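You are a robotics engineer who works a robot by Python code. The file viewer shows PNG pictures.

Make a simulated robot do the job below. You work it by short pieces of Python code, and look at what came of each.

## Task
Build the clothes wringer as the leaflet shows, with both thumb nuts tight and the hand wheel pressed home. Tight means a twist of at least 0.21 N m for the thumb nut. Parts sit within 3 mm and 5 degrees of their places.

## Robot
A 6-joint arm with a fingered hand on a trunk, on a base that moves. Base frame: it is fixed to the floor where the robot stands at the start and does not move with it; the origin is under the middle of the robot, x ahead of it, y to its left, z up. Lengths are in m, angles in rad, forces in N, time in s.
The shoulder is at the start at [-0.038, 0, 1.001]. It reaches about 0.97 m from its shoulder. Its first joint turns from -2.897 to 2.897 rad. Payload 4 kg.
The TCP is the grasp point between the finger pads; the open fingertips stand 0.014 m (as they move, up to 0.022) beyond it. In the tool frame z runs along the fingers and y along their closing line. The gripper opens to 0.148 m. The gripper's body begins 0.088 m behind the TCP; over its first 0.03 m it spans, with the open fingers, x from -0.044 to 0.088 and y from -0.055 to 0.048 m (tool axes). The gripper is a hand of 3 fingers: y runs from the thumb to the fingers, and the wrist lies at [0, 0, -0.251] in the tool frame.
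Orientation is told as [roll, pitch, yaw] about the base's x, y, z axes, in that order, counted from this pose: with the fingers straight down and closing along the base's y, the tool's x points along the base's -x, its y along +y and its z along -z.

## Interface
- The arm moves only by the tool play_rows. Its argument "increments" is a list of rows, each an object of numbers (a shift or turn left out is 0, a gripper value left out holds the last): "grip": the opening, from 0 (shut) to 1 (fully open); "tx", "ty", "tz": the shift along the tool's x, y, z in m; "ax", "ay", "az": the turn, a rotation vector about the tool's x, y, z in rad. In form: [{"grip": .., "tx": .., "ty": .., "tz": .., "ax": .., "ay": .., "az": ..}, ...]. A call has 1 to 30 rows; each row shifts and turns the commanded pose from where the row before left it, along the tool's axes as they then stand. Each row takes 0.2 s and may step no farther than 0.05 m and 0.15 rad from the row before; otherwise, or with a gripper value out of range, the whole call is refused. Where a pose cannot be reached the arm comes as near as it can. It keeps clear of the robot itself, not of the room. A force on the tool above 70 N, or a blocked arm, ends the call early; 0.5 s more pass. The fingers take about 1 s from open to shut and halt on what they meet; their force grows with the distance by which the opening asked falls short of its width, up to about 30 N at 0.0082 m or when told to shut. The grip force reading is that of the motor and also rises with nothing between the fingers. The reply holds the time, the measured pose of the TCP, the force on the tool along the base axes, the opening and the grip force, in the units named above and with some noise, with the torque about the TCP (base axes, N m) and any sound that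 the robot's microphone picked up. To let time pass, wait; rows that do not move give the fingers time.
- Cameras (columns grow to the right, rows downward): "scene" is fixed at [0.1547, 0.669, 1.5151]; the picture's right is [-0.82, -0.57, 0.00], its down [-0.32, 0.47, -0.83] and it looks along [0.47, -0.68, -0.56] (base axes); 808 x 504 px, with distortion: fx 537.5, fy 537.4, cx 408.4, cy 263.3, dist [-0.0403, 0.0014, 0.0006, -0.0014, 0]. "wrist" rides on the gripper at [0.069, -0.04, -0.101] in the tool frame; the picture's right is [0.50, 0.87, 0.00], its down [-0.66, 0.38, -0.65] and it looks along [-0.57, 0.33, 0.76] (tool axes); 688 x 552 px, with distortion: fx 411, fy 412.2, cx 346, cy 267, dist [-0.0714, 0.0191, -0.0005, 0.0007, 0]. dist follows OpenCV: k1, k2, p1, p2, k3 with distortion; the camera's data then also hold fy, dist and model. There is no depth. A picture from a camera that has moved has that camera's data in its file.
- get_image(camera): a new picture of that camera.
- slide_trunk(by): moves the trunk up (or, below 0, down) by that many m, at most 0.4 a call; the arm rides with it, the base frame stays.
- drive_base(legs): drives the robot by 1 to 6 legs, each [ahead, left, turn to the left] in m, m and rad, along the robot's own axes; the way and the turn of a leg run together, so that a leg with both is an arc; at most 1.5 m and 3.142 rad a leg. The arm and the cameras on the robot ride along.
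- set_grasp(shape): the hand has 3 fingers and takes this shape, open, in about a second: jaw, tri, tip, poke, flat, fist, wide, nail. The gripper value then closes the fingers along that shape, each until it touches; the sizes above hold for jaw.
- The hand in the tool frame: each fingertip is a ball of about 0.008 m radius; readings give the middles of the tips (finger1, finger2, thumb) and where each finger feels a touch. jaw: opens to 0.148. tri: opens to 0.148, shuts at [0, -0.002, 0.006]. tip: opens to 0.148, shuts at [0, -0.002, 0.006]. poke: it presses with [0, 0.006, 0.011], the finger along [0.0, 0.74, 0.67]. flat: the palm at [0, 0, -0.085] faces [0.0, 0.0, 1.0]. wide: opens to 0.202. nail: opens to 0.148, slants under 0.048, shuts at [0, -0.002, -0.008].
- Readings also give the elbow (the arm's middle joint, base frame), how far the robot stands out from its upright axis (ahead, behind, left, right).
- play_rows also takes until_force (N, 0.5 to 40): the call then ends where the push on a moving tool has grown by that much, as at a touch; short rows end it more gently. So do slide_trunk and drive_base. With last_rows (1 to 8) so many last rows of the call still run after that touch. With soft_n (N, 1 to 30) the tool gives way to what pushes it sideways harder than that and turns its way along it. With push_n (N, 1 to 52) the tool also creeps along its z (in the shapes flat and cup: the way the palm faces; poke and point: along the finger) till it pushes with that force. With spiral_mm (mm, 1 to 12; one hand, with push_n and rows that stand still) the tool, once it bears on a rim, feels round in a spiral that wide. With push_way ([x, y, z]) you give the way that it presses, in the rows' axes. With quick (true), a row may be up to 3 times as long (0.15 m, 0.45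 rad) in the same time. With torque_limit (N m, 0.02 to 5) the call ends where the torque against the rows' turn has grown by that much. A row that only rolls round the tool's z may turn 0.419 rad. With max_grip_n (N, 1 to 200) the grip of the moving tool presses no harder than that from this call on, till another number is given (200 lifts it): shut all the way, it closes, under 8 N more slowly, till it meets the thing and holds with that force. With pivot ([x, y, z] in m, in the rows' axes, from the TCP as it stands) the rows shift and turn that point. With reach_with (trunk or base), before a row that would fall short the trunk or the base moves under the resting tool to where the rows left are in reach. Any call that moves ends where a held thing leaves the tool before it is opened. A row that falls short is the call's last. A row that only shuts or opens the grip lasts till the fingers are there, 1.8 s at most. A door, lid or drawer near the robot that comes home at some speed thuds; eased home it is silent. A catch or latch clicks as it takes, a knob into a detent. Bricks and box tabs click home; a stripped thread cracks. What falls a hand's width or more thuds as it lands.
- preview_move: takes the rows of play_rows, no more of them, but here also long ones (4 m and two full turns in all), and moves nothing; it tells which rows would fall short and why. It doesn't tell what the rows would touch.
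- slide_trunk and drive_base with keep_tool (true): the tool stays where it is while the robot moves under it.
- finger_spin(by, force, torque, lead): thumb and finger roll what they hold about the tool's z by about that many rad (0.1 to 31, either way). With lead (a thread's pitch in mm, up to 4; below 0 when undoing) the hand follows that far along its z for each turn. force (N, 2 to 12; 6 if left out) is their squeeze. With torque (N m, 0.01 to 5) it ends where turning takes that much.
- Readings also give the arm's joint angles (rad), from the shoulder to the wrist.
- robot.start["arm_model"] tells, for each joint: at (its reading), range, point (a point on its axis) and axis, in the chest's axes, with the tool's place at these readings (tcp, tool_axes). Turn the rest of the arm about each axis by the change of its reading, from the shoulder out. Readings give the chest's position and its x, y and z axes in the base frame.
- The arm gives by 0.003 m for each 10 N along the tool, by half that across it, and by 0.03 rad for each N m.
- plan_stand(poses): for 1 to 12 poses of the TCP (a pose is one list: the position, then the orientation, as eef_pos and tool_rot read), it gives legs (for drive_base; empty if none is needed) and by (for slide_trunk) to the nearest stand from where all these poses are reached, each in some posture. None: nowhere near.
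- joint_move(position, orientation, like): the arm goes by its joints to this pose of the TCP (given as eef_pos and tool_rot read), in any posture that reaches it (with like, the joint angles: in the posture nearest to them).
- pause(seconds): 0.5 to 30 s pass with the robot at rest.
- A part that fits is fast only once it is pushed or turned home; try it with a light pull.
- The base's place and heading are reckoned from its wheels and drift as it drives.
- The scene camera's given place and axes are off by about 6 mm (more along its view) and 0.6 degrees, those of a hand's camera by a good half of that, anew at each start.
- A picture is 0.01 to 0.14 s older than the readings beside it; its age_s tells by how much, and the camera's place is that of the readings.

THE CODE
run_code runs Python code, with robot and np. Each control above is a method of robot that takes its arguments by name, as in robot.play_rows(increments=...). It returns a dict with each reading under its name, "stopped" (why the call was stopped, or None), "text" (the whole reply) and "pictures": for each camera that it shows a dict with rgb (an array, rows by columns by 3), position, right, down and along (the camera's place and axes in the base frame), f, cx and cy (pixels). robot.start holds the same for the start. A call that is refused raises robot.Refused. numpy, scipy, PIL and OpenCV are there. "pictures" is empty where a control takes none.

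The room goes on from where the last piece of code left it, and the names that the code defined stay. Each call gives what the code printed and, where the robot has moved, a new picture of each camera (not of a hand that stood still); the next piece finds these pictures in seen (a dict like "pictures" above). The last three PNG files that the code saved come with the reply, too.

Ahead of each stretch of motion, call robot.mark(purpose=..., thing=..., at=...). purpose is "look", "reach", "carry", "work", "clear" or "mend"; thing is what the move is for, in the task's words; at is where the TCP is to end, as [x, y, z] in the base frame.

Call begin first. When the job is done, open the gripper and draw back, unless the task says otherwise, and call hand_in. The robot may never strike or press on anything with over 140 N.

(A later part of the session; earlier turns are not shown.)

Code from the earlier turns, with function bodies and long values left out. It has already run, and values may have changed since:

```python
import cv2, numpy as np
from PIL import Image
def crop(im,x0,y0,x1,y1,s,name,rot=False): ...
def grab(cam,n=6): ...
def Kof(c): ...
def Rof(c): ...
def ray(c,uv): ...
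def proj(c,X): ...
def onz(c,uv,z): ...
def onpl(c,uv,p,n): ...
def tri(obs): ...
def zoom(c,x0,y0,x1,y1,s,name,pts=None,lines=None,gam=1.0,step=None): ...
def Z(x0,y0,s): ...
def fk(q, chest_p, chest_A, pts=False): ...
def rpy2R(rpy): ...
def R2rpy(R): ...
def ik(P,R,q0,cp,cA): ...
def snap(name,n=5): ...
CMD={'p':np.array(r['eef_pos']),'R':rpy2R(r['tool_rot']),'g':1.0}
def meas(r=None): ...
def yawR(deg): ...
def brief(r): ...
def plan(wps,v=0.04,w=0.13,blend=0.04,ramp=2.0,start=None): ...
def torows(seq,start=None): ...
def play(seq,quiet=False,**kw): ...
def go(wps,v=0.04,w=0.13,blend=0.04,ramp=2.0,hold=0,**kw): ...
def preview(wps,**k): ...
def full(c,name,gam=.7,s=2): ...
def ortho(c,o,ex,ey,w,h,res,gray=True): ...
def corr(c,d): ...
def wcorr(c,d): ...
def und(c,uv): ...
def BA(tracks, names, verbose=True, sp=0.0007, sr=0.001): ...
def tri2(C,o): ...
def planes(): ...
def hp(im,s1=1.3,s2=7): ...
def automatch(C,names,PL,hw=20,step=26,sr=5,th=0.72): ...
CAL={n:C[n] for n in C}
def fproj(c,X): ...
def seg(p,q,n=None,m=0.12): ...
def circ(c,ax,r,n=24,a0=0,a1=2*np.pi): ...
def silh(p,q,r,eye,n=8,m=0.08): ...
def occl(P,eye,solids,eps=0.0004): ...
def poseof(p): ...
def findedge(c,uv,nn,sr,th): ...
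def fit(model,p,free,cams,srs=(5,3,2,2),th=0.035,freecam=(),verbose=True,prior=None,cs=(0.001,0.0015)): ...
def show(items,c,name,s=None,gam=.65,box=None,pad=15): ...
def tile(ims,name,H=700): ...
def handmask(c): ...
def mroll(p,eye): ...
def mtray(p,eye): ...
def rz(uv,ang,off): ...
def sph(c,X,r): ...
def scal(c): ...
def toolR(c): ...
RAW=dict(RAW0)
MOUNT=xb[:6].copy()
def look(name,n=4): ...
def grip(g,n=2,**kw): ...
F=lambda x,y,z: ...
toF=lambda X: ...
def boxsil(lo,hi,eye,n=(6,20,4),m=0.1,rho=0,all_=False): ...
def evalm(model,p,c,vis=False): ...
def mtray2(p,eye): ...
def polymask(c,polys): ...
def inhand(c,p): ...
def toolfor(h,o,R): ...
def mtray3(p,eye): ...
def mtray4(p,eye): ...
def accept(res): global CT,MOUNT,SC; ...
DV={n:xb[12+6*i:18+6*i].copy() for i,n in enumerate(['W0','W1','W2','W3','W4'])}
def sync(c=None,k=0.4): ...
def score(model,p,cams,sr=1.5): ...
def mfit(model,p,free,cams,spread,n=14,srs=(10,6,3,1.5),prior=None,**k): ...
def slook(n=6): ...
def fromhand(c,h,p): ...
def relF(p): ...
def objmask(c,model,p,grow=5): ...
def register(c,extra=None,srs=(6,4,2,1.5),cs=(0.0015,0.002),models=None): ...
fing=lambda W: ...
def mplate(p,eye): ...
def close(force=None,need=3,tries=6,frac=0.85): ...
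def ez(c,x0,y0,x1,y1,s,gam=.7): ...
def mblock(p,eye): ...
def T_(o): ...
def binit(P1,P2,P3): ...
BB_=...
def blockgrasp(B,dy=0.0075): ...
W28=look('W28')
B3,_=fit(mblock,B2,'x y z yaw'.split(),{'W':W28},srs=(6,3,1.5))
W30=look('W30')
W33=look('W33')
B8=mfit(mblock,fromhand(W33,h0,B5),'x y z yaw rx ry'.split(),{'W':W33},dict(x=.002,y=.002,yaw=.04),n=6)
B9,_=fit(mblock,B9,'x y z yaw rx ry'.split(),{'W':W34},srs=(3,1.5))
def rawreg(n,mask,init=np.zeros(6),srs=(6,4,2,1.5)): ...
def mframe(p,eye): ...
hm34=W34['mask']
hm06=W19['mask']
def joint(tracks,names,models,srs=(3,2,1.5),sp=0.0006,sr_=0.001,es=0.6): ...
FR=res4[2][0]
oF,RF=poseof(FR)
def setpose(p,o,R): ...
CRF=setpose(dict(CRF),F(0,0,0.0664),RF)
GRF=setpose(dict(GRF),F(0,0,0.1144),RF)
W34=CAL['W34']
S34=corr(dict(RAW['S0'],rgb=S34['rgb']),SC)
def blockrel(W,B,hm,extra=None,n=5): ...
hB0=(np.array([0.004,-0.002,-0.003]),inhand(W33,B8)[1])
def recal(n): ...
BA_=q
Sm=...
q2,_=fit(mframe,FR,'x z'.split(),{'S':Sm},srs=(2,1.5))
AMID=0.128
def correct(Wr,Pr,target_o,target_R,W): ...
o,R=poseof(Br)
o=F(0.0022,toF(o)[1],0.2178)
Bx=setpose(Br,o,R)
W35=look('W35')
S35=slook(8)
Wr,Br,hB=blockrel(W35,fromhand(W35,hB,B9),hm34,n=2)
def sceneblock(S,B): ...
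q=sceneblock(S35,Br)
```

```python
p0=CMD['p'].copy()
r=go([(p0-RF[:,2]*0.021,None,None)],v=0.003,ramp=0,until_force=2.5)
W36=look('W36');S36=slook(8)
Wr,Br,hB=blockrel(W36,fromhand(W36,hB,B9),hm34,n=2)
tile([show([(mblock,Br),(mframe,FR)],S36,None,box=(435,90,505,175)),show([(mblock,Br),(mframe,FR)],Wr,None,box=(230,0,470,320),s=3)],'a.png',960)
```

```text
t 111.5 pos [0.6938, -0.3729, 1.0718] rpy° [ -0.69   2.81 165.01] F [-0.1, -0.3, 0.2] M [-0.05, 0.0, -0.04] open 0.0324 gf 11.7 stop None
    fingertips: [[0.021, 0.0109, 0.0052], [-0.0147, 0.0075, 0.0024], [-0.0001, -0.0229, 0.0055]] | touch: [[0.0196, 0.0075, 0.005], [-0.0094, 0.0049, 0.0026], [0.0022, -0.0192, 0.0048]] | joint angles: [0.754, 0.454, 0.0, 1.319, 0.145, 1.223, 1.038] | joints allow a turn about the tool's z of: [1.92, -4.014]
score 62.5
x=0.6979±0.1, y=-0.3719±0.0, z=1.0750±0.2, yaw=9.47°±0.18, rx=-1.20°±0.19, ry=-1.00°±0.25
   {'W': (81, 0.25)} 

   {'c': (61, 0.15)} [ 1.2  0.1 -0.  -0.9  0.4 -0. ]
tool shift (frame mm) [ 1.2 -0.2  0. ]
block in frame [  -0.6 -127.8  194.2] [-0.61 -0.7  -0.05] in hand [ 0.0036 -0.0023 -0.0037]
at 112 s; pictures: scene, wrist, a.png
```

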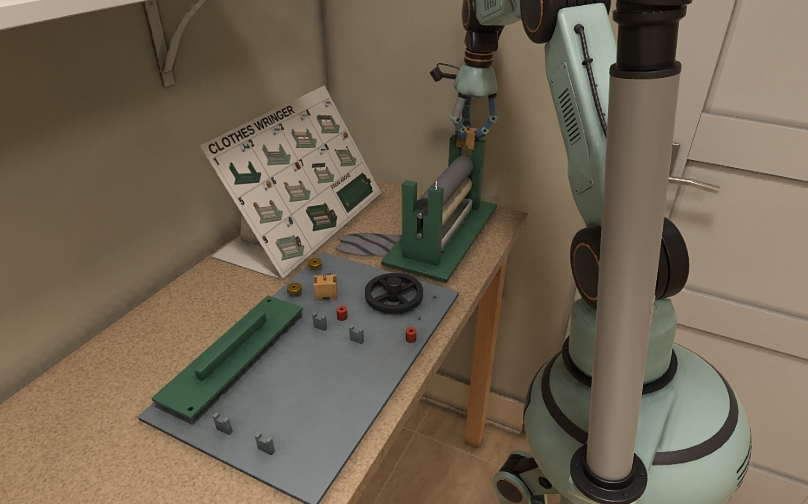

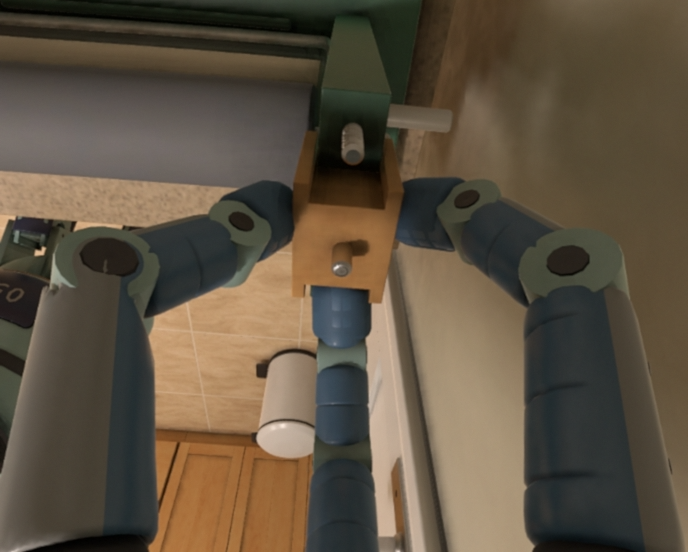

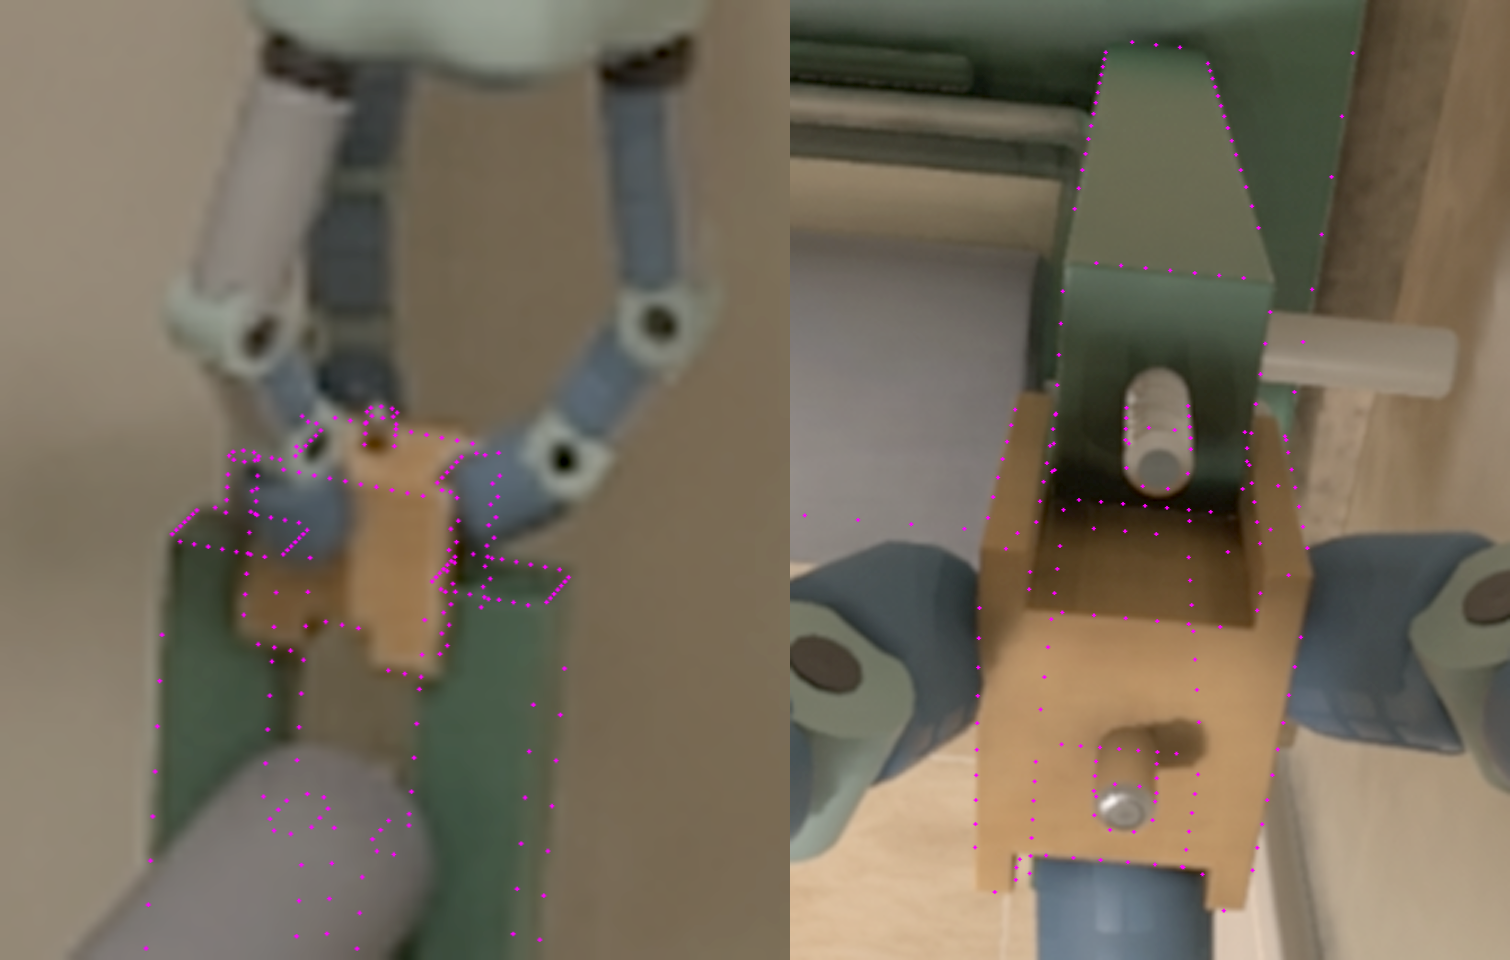

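```python
p0=CMD['p'].copy()
r=go([(p0-RF[:,2]*0.0055,None,None)],v=0.003,ramp=0,until_force=2.5,quiet=True)
robot.mark(purpose='clear',thing='first bearing block',at=F(0,-0.11,0.23).tolist())
r=grip(0.36,3)
W37=look('W37');W37['mask']=handmask(W37);S37=slook(8)
BR=setpose(dict(Br),F(0,-AMID,0.1525),RF)
tile([show([(mblock,BR),(mframe,FR)],S37,None,box=(435,90,505,175)),show([(mblock,BR),(mframe,FR)],W37,None,box=(230,0,470,320),s=3)],'a.png',960)
```

```text
t 114.0 pos [0.6944, -0.3734, 1.0671] rpy° [ -0.4    2.69 164.95] F [1.2, 0.8, 4.0] M [-0.05, 0.1, 0.02] open 0.0548 gf 0.1 stop None
    mean force: [0.48, 0.21, 1.54] | fingertips: [[0.0294, 0.0166, 0.005], [-0.0303, 0.0181, 0.0048], [0.0006, -0.0353, 0.0055]] | touch: [-, [-0.0295, 0.0149, 0.0144], -] | joint angles: [0.752, 0.457, 0.0, 1.325, 0.143, 1.213, 1.04] | joints allow a turn about the tool's z of: [1.92, -4.014]
at 114 s; pictures: scene, wrist, a.png
```

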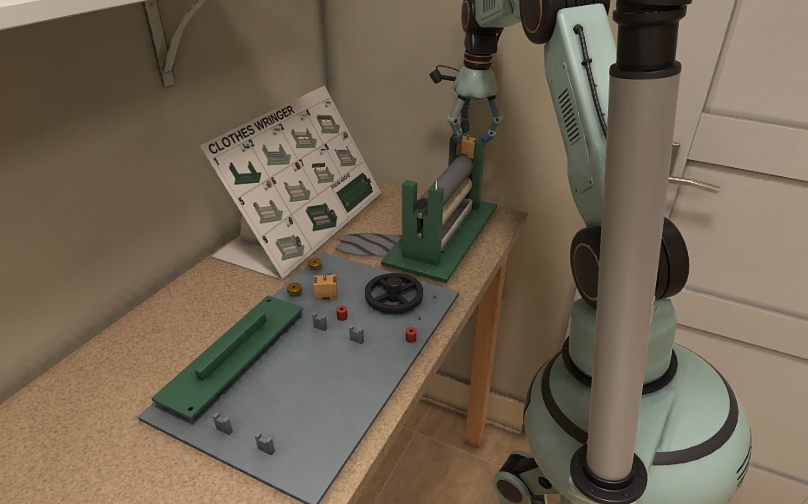

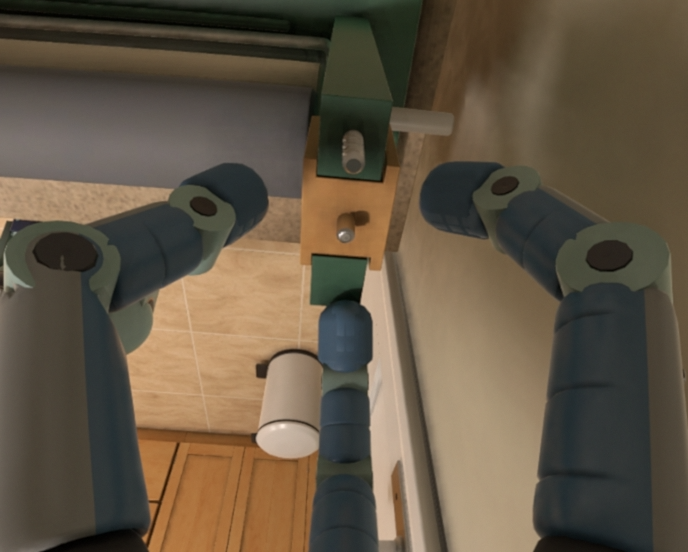

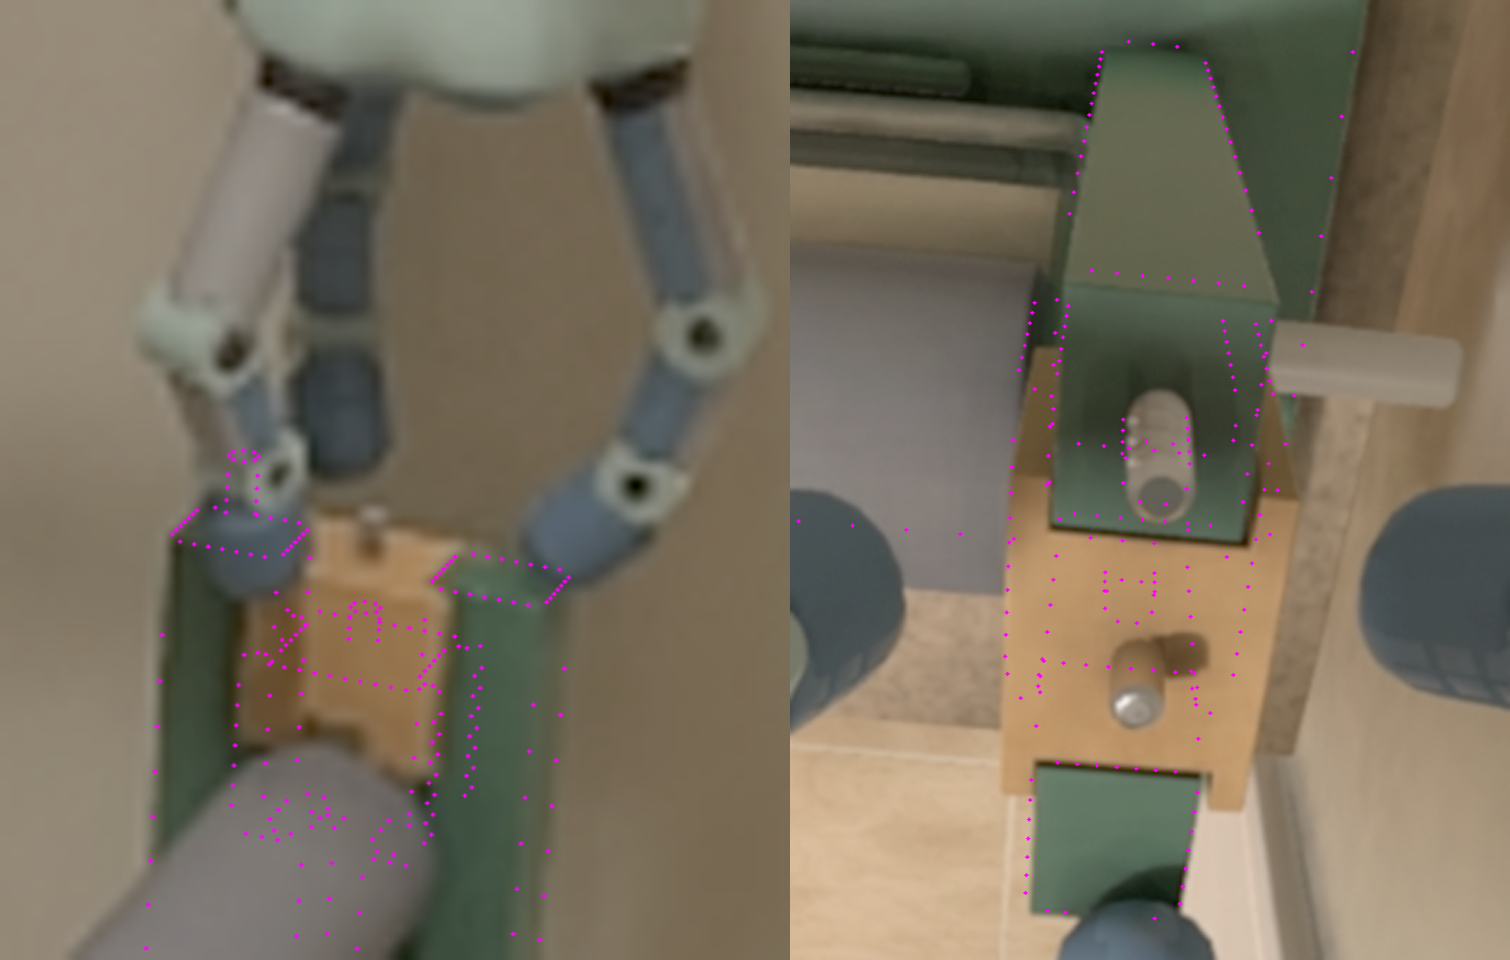

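```python
W37['mask']=polymask(W37,[[(0,230),(170,190),(200,160),(270,160),(272,230),(120,310),(150,552),(0,552)],[(418,160),(540,160),(688,250),(688,552),(530,552),(550,300),(420,235)],[(315,298),(377,298),(380,552),(308,552)]])
Bq=setpose(dict(Br),F(0,-AMID,0.174),RF)
Bq,_=fit(mblock,Bq,'x y z yaw'.split(),{'W':dict(W37,mask=W37['mask']|polymask(W37,[[(318,0),(392,0),(384,184),(314,178)]]))},srs=(5,3,1.5))
Wr=register(dict(W37),objmask(W37,mblock,Bq,2)&~polymask(W37,[[(316,0),(394,0),(386,184),(312,180)]])|polymask(W37,[[(0,20),(316,28),(308,90),(300,200),(0,200)]]))
print(relF(fromhand(Wr,inhand(W37,Bq),Bq)))
zoom(Wr,270,20,470,220,5.5,'a.png',gam=.6,lines=[fproj(Wr,[F(.024*np.cos(a_),yy,zz+.024*np.sin(a_)) for a_ in np.linspace(-0.6,2.3,20)]) for yy in(-0.11,) for zz in(0.1144,)]+[fproj(Wr,[F(.024*np.cos(a_),-0.11,.0664+.024*np.sin(a_)) for a_ in np.linspace(-0.4,.7,20)])]+[fproj(Wr,[F(.006*np.cos(a_),-0.18,.0664+.006*np.sin(a_)) for a_ in np.linspace(0,6.3,20)])])
W35r=register(dict(W35),objmask(W35,mblock,fromhand(W35,hB,B9),3)|polymask(W35,[[(0,20),(318,28),(310,90),(300,200),(0,200)]]))
W34r=register(dict(W34),W34['fmask'])
zoom(W34r,270,10,470,170,5.5,'b.png',gam=.6,lines=[fproj(W34r,[F(.024*np.cos(a_),yy,zz+.024*np.sin(a_)) for a_ in np.linspace(-0.6,2.3,20)]) for yy in(-0.11,) for zz in(0.1144,)]+[fproj(W34r,[F(.006*np.cos(a_),yy,zz+.006*np.sin(a_)) for a_ in np.linspace(0,6.3,20)]) for yy,zz in((-0.18,.0664),(-0.143,.1144))])
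```

```text
x=0.6978±0.2, y=-0.3736±0.1, z=1.0516±0.3, yaw=9.59°±0.19
   {'W': (63, 0.2)} 

   {'c': (91, 0.2)} [ 1.1  0.7  0.2 -0.   0.6  0.1]
tool shift (frame mm) [1.1 0.5 0.2]
(array([  -1.2, -128.6,  171.1]), array([0.  , 0.03, 0.09]))

   {'c': (84, 0.21)} [ 0.7  0.  -0.2  1.9  0.3 -0. ]
tool shift (frame mm) [ 0.7  0.1 -0.2]

   {'c': (78, 0.2)} [ 0.5  0.1  1.1  0.9 -0.  -0. ]
tool shift (frame mm) [0.5 0.1 1. ]
at 114 s; pictures: a.png, b.png
```

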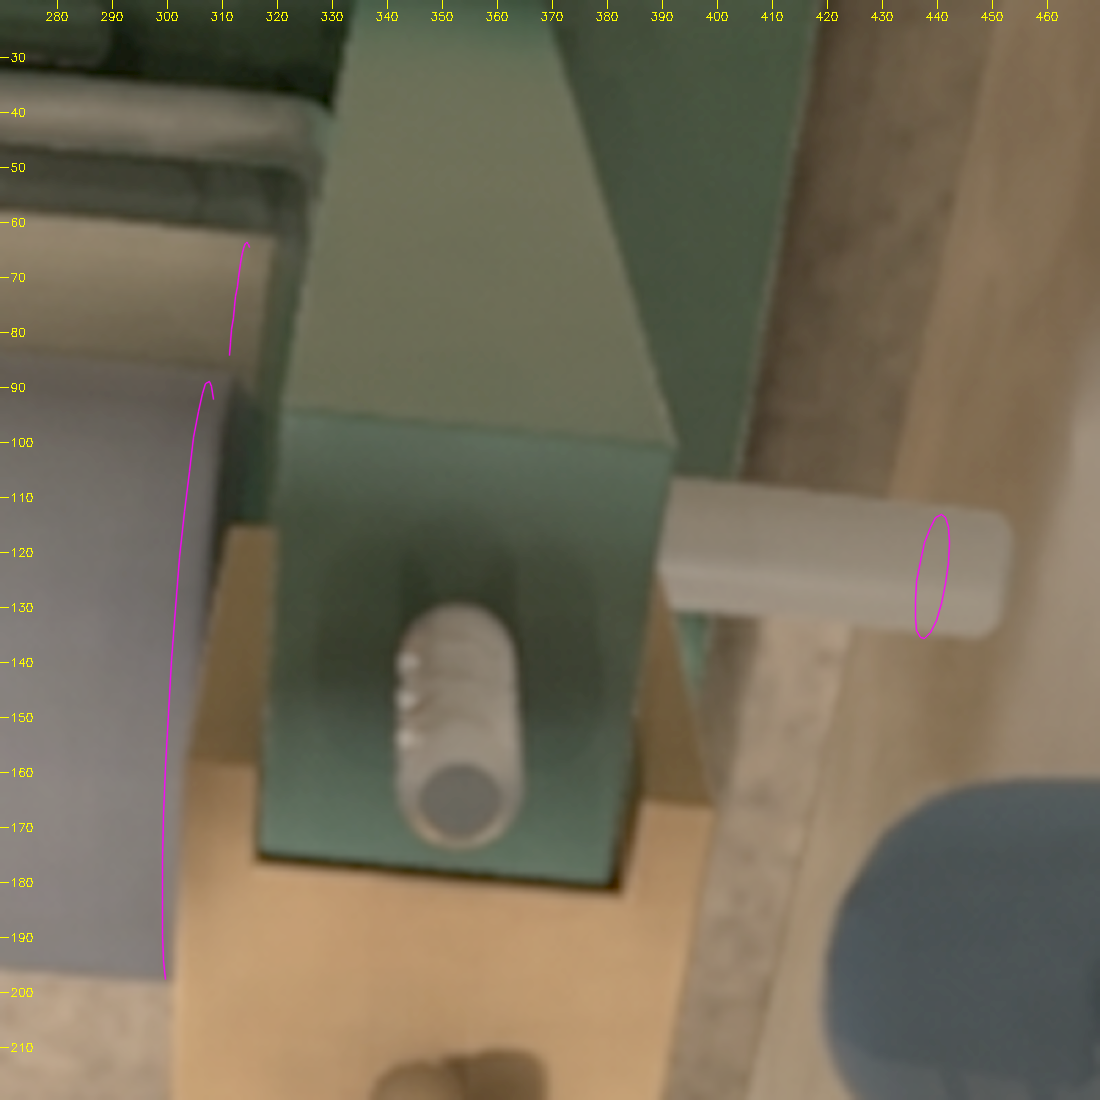

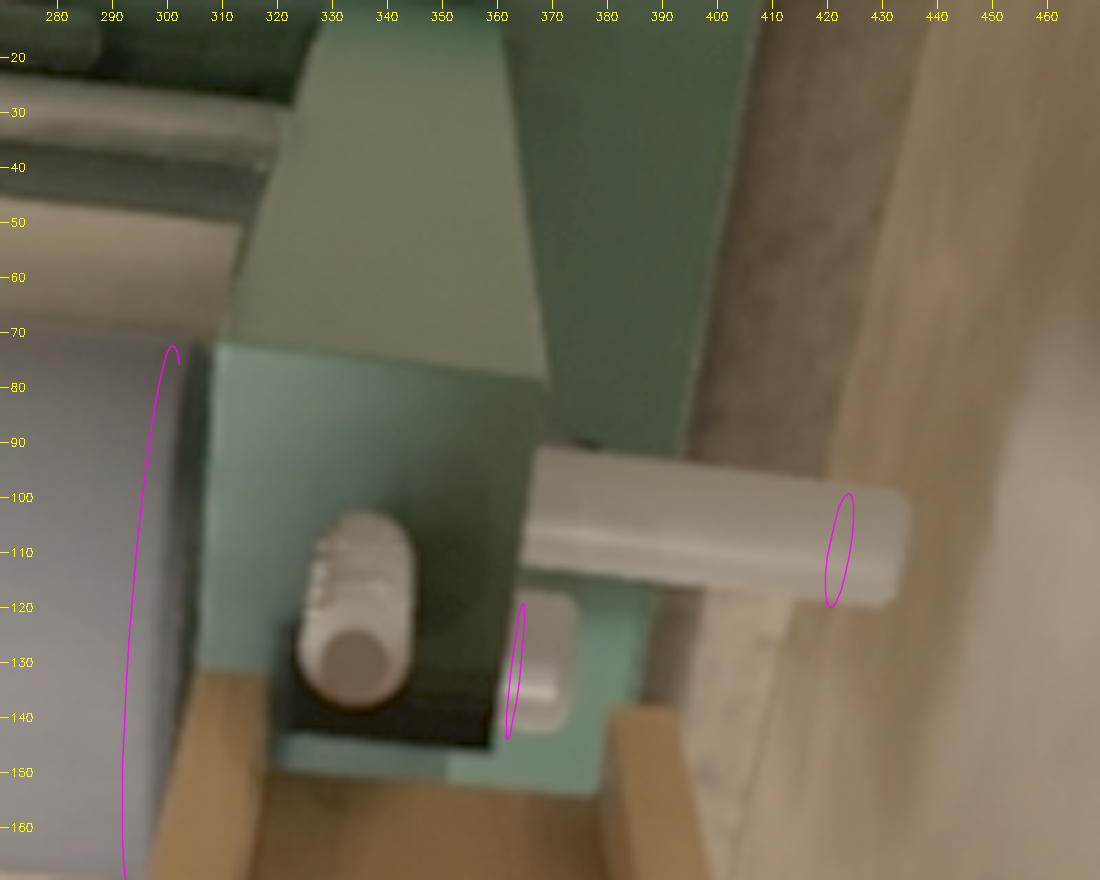

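```python
RA=RF@yawR(-90)
pg=F(0.0105,0,0.0664+0.0035)
robot.mark(purpose='mend',thing='rollers',at=pg.tolist())
sync(W37);p0=CMD['p'].copy()
seq=plan([(p0+[0,0,0.03],None,None),(F(0.005,-0.05,0.225),RF@yawR(-130),None),(F(0.0105,0,0.19),RA,None),(F(0.0105,0,0.165),RA,None)],v=0.03,w=0.145,blend=0.03)
seq=[(p,R,0.66 if toF(p)[2]>0.205 or toF(p)[1]>-0.09 else CMD['g']) for p,R,g in seq];r=play(seq)
W38=look('W38');W38['mask']=hm06
CRo=setpose(CRF,F(0,-0.0035,0.0664),RF);GRo=setpose(GRF,F(0,-0.0035,0.1144),RF)
Wr=register(W38,objmask(W38,mroll,CRo)|objmask(W38,mroll,GRo)|objmask(W38,mblock,Bq));print(toF(Wr['tool'][0]))
show([(mroll,GRo),(mframe,FR)],Wr,'a.png',box=(0,0,688,552),s=1.8);
```

```text
t 118.0 pos [0.6883, -0.245, 1.0426] rpy° [  0.46  -0.8  -80.5 ] F [0.2, -0.5, -0.4] M [0.01, 0.02, 0.01] open 0.0965 gf 0.1 stop None
    fingertips: [[0.0496, 0.0275, 0.0062], [-0.0491, 0.0283, 0.0068], [-0.0001, -0.0565, 0.0059]] | joint angles: [0.538, 0.267, 0.0, 1.677, 0.086, 1.049, -0.738] | joints allow a turn about the tool's z of: [3.665, -2.269]

   {'c': (84, 0.11)} [-0.5  1.4  0.3 -0.2 -1.5  0.1]
tool shift (frame mm) [-0.1  1.5  0.4]
[0.01   0.0007 0.1631]
at 118 s; pictures: scene, wrist, a.png
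```

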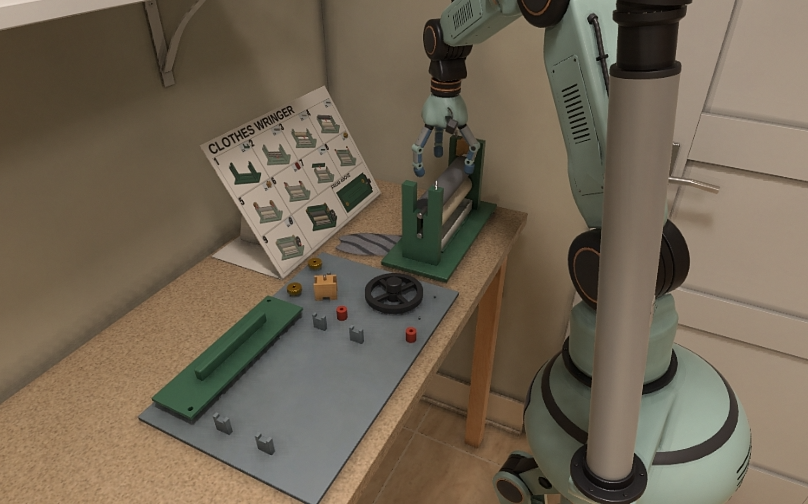

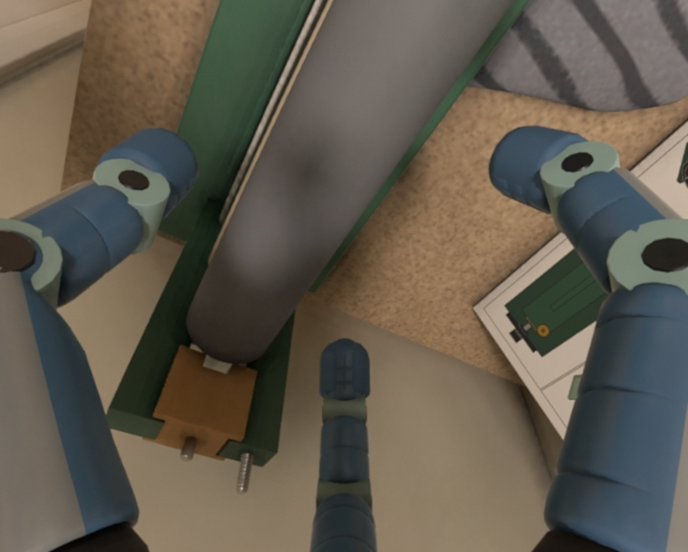

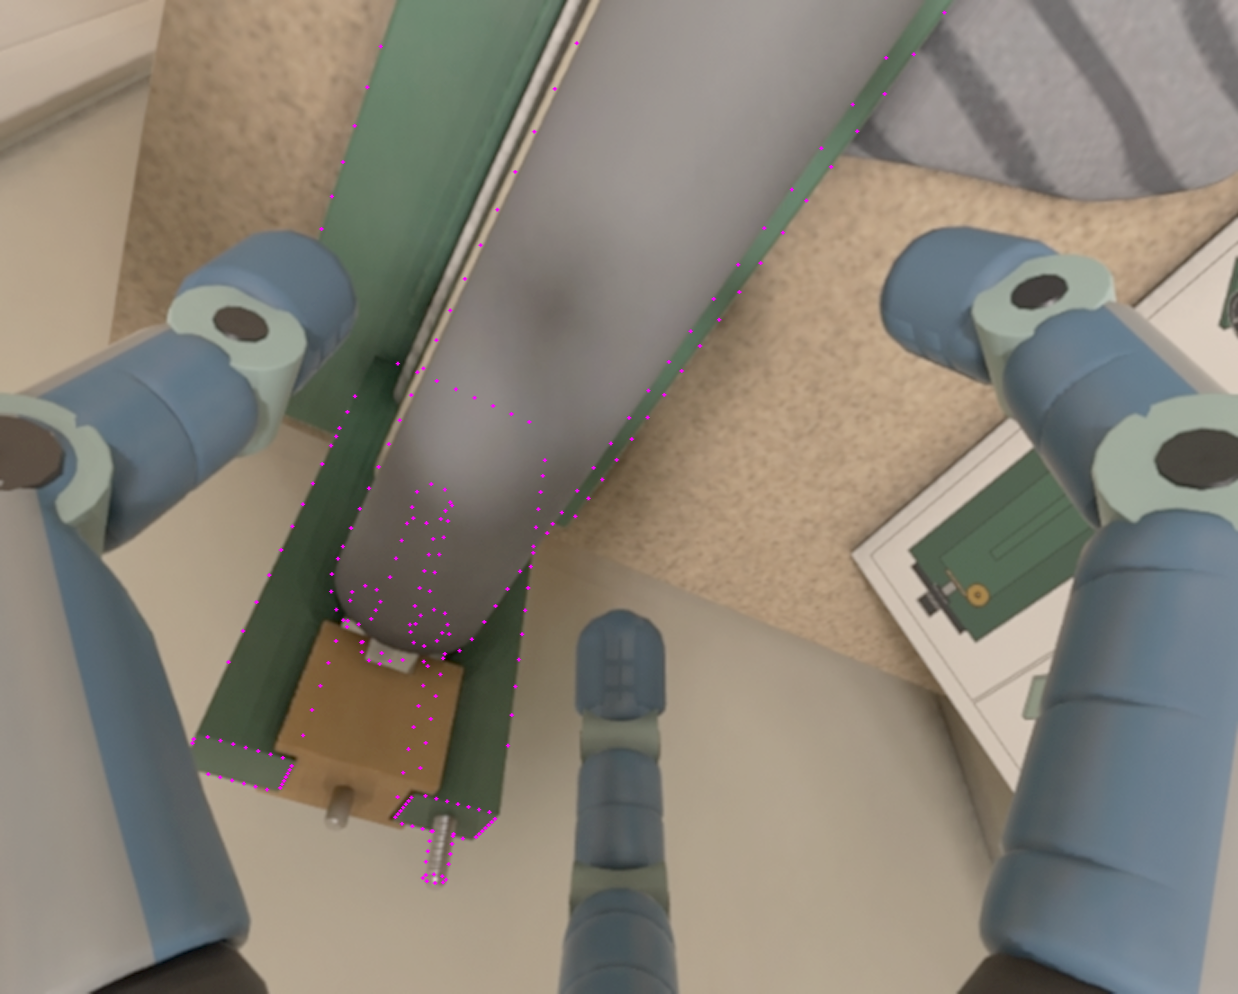

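```python
CMD['p']=Wr['tool'][0].copy()
r=go([(pg,RA,None)],v=0.02,until_force=8)
W39=look('W39');W39['mask']=hm06
r=close(20)
W40=look('W40');W40['mask']=fing(W40)
print(toF(W39['tool'][0]),toF(W40['tool'][0]))
tile([ez(W39,60,200,400,552,2.5,.6),ez(W40,60,200,400,552,2.5,.6)],'a.png',880)
```

```text
t 122.1 pos [0.6905, -0.2466, 0.9488] rpy° [  0.46  -0.8  -80.62] F [0.0, 0.1, -0.5] M [0.02, -0.01, 0.01] open 0.0965 gf 0.1 stop None
    fingertips: [[0.0496, 0.0275, 0.0062], [-0.0491, 0.0283, 0.0068], [-0.0001, -0.0565, 0.0059]] | joint angles: [0.524, 0.393, 0.0, 1.775, 0.098, 0.826, -0.747] | joints allow a turn about the tool's z of: [3.665, -2.269]
t 128.0 pos [0.6924, -0.2474, 0.9497] rpy° [  0.74  -1.15 -80.5 ] F [6.2, -3.5, 1.0] M [-0.06, -0.08, 0.07] open 0.0544 gf 0.0 stop None
    mean force: [5.06, -2.95, 1.86] | fingertips: [[0.0347, 0.02, 0.0056], [-0.0213, 0.016, 0.0104], [-0.0001, -0.0436, 0.0055]] | touch: [-, [-0.021, 0.0107, 0.0096], [-0.0003, -0.0369, 0.0057]] | joint angles: [0.524, 0.391, 0.0, 1.772, 0.096, 0.824, -0.747]
[ 0.0114 -0.0013  0.0694] [ 0.013  -0.0028  0.0701]
at 128 s; pictures: scene, wrist, a.png
```

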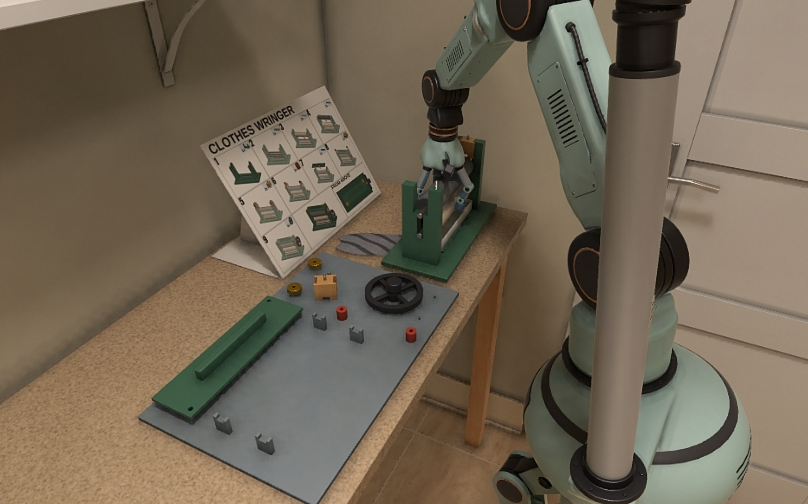

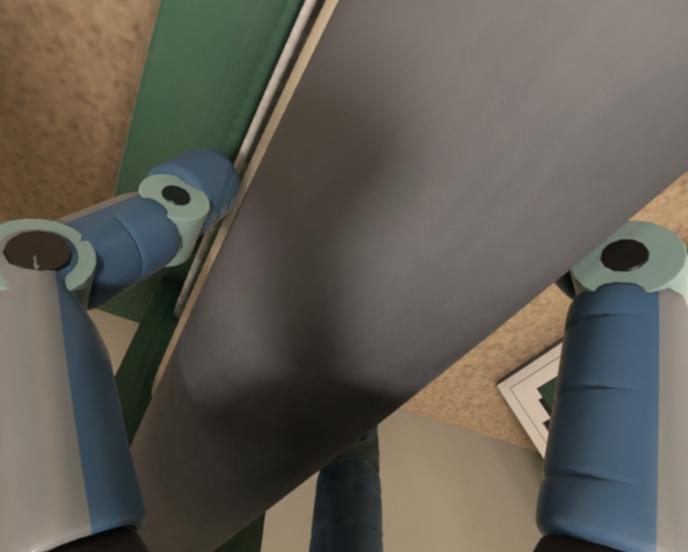

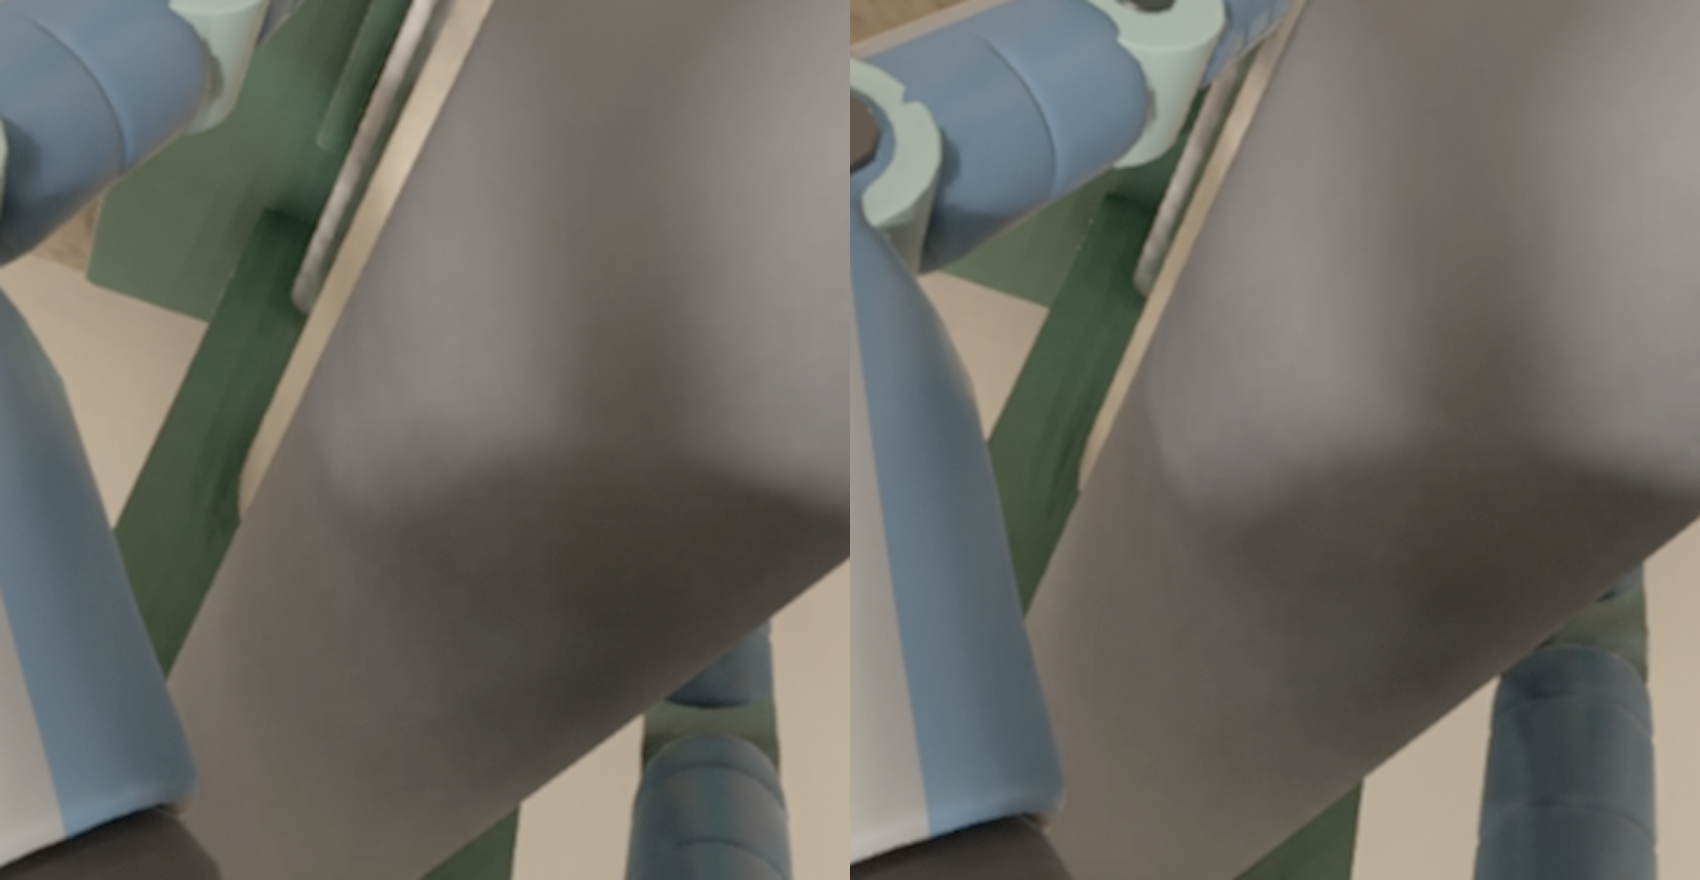

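```python
r=go([(CMD['p']+RF@[0.0018,0,0],None,None)],v=0.002,ramp=0,hold=4)
W41=look('W41');print(toF(W41['tool'][0]))
```

```text
t 129.5 pos [0.695, -0.2476, 0.9487] rpy° [  0.57  -0.97 -80.79] F [4.9, -6.2, -1.0] M [-0.08, -0.05, -0.15] open 0.0462 gf 19.8 stop None
    mean force: [5.44, -4.21, 0.99] | fingertips: [[0.0181, 0.0142, 0.0015], [-0.0059, 0.0134, 0.0066], [-0.0004, -0.0432, 0.0049]] | touch: [[0.0173, 0.0097, 0.0023], [-0.007, 0.0084, 0.0073], [-0.0009, -0.038, 0.0052]] | joint angles: [0.522, 0.396, 0.0, 1.766, 0.096, 0.826, -0.74] | joints allow a turn about the tool's z of: [3.665, -2.269]
[ 0.0152 -0.0032  0.069 ]
at 130 s; pictures: scene, wrist
```

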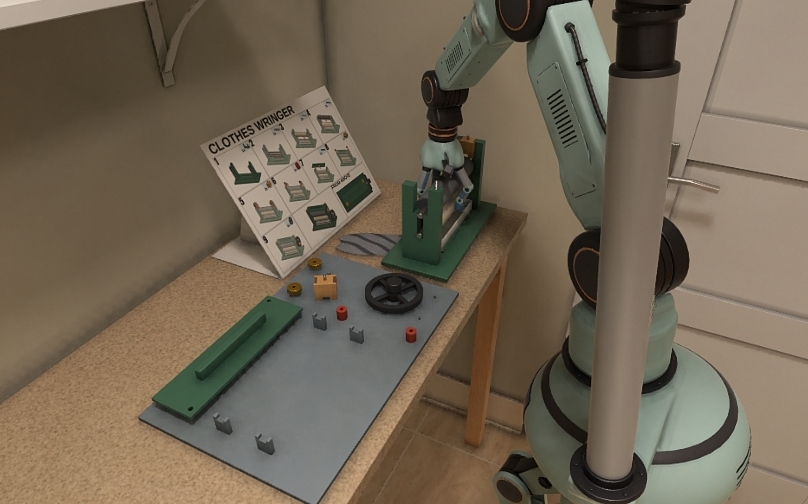

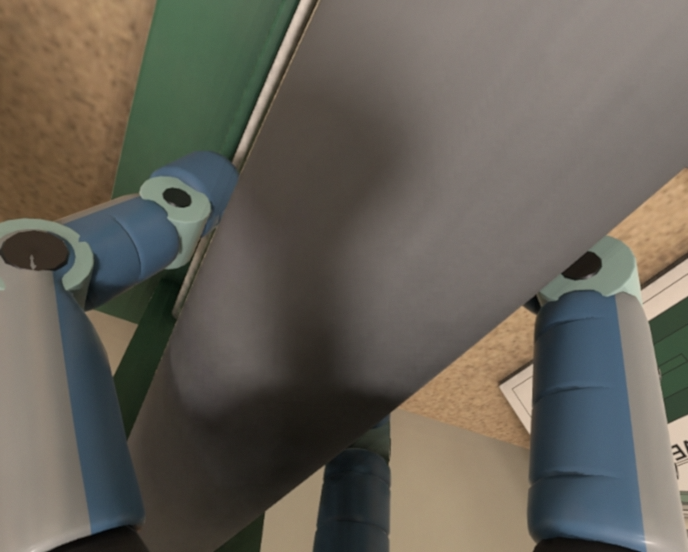

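```python
S41=slook(12);pa=W41['tool'][0].copy()
robot.mark(purpose='mend',thing='rollers',at=(pa+RF@[0,0.0035,0]).tolist())
r=go([(CMD['p']+RF@[0.0005,0.001,0.003],None,None),(CMD['p']+RF@[0.0005,0.0025,0.003],None,None)],v=0.002,ramp=0,blend=0,hold=2)
W42=look('W42');S42=slook(12);print(toF(W42['tool'][0]),(RF.T@(W42['tool'][0]-pa)*1e3).round(1))
def shaftview(Ss,name):
    ims=[]
    for S in Ss:
        a=np.ascontiguousarray(ez(S,408,198,434,246,18,.7))
        for zz in(0.0664,0.1144):
            for uv in [fproj(S,[F(.006*np.cos(a_),0.143,zz+.006*np.sin(a_)) for a_ in np.linspace(0,6.3,24)])]:
                for u,v in uv: cv2.circle(a,(int((u-408+.5)*18),int((v-198+.5)*18)),1,(255,0,255),-1)
        ims.append(a)
    Image.fromarray(np.hstack(ims)).save(name)
shaftview([S37,S41,S42],'a.png');print(fproj(S42,[F(0,0.143,0.0664),F(0,0.144,0.0664),F(0,0.143,0.0674)]))
```

```text
t 130.9 pos [0.6946, -0.2456, 0.9499] rpy° [  0.69  -0.86 -80.9 ] F [6.2, -5.5, -5.2] M [-0.03, -0.13, -0.16] open 0.0458 gf 19.6 stop None
    mean force: [6.09, -5.56, -5.75] | fingertips: [[0.018, 0.0141, 0.003], [-0.0063, 0.0128, 0.0071], [-0.0006, -0.0445, 0.0057]] | touch: [[0.0184, 0.0085, 0.0021], [-0.0056, 0.0081, 0.0075], [-0.0006, -0.0392, 0.0061]] | joint angles: [0.52, 0.391, 0.0, 1.773, 0.098, 0.824, -0.738] | joints allow a turn about the tool's z of: [3.665, -2.269]
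[ 0.0154 -0.0013  0.0704] [0.3 1.9 1.4]
[[418.3278 235.8144]
 [418.1265 236.056 ]
 [418.3357 235.3967]]
at 131 s; pictures: scene, wrist, a.png
```

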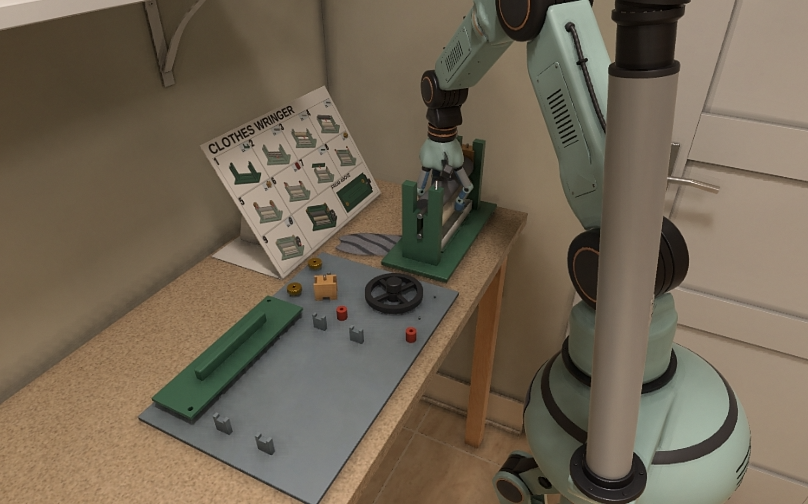

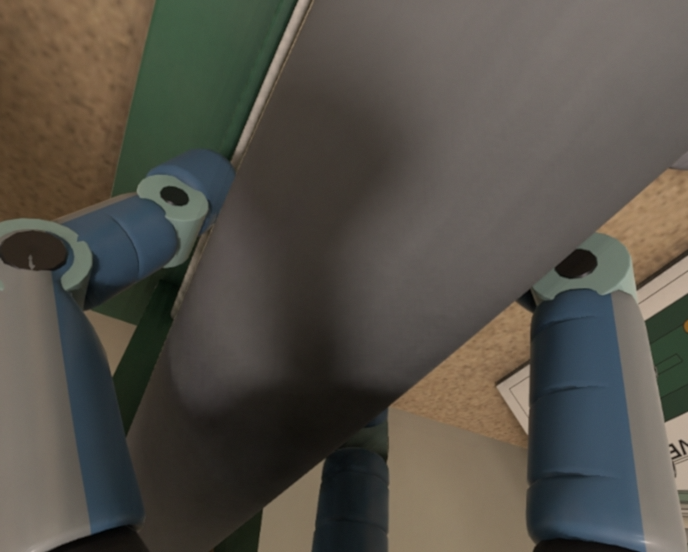

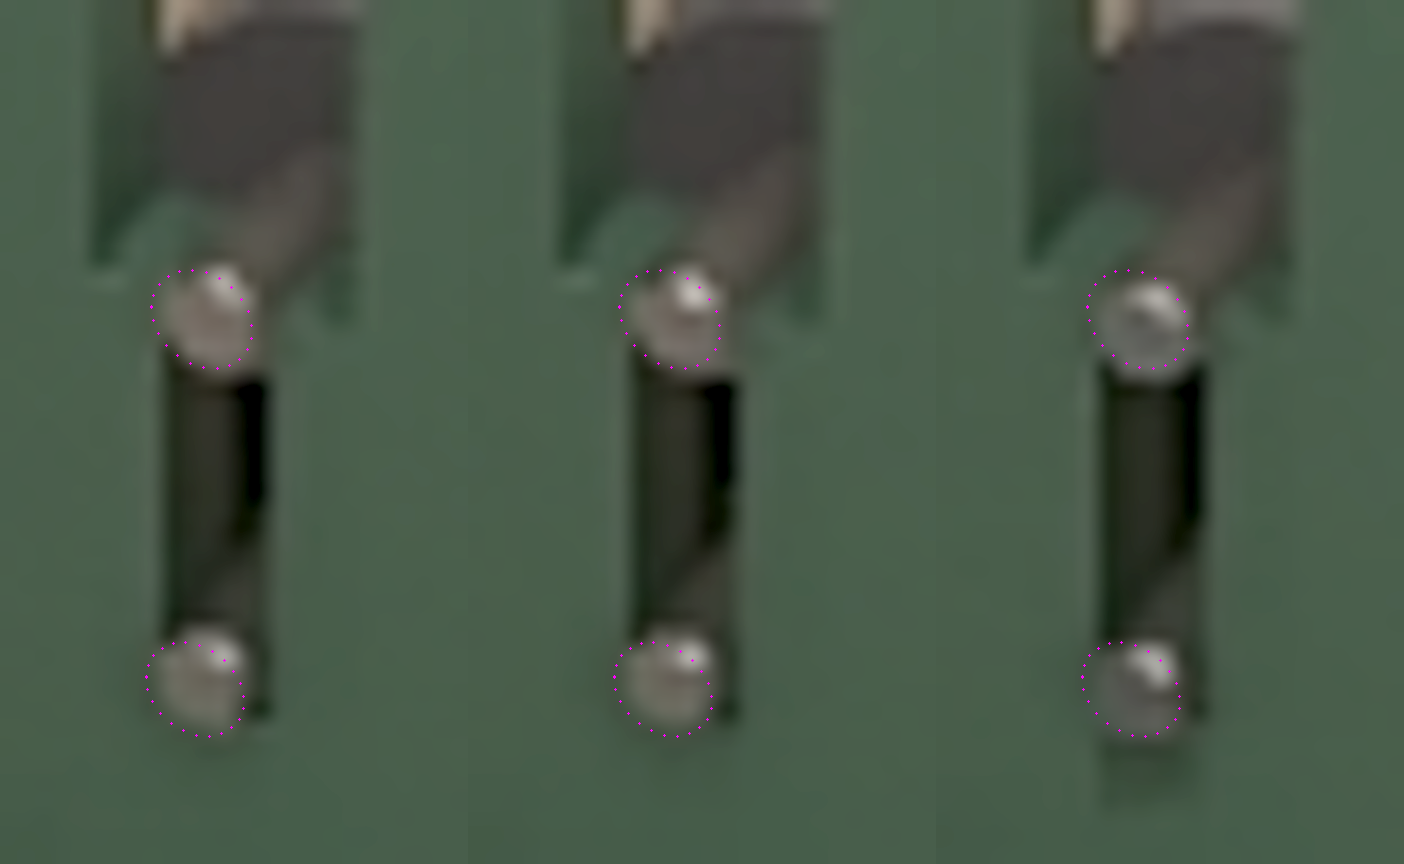

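```python
r=go([(CMD['p']+RF@[0,0.0014,0],None,None)],v=0.002,ramp=0,hold=1,quiet=True)
W43=look('W43');print((RF.T@(W43['tool'][0]-pa)*1e3).round(1))
r=go([(CMD['p']+RF@[0,-0.0008,-0.003],None,None)],v=0.003,ramp=0)
robot.mark(purpose='clear',thing='rollers',at=F(0.0,0.02,0.2).tolist())
r=grip(0.68,2,quiet=True)
r=go([(F(0.0105,0,0.16),RA,None),(F(0.0,0.025,0.215),RA,None)],v=0.03,blend=0.03)
W44=look('W44');W44['mask']=hm06;S44=slook(12)
shaftview([S37,S42,S44],'a.png')
Wr=register(W44,objmask(W44,mroll,CRF)|objmask(W44,mroll,GRF)|objmask(W44,mblock,BR))
G6,_=fit(mroll,GRF,'x y'.split(),{'W':dict(Wr,mask=Wr['mask']|objmask(Wr,mblock,BR,1))},srs=(3,2,1.5));print(relF(G6))
show([(mroll,G6),(mblock,BR)],Wr,'b.png',box=(100,0,688,552),s=2);
```

```text
[0.1 2.5 1.4]
t 132.1 pos [0.6943, -0.2458, 0.9493] rpy° [  0.74  -0.92 -80.96] F [7.0, -5.3, 0.1] M [0.01, -0.08, -0.22] open 0.0463 gf 20.1 stop None
    fingertips: [[0.0189, 0.0124, 0.0035], [-0.0065, 0.0116, 0.0084], [0.0, -0.0457, 0.0062]] | touch: [[0.0195, 0.0065, 0.0034], [-0.006, 0.0072, 0.0085], [0.0001, -0.0393, 0.0053]] | joint angles: [0.518, 0.393, 0.0, 1.772, 0.096, 0.822, -0.735] | joints allow a turn about the tool's z of: [3.665, -2.269]
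t 136.8 pos [0.6751, -0.2209, 1.0949] rpy° [  0.57  -0.63 -80.39] F [-1.1, -0.4, 0.1] M [0.02, 0.0, -0.01] open 0.104 gf 0.0 stop None
    fingertips: [[0.0512, 0.0295, 0.006], [-0.0509, 0.0296, 0.0056], [-0.0001, -0.0579, 0.0059]] | joint angles: [0.522, 0.162, 0.0, 1.674, 0.082, 1.157, -0.716] | joints allow a turn about the tool's z of: [3.665, -2.269]

   {'c': (133, 0.15)} [-0.9  0.5  0.4 -0.6 -0.5 -0.2]
tool shift (frame mm) [-0.8  0.6  0.4]
x=0.6804±0.2, y=-0.2517±0.8
   {'W': (48, 0.38)} 
(array([  0.5,  -5.3, 114.3]), array([0., 0., 0.]))
at 137 s; pictures: scene, wrist, a.png, b.png
```

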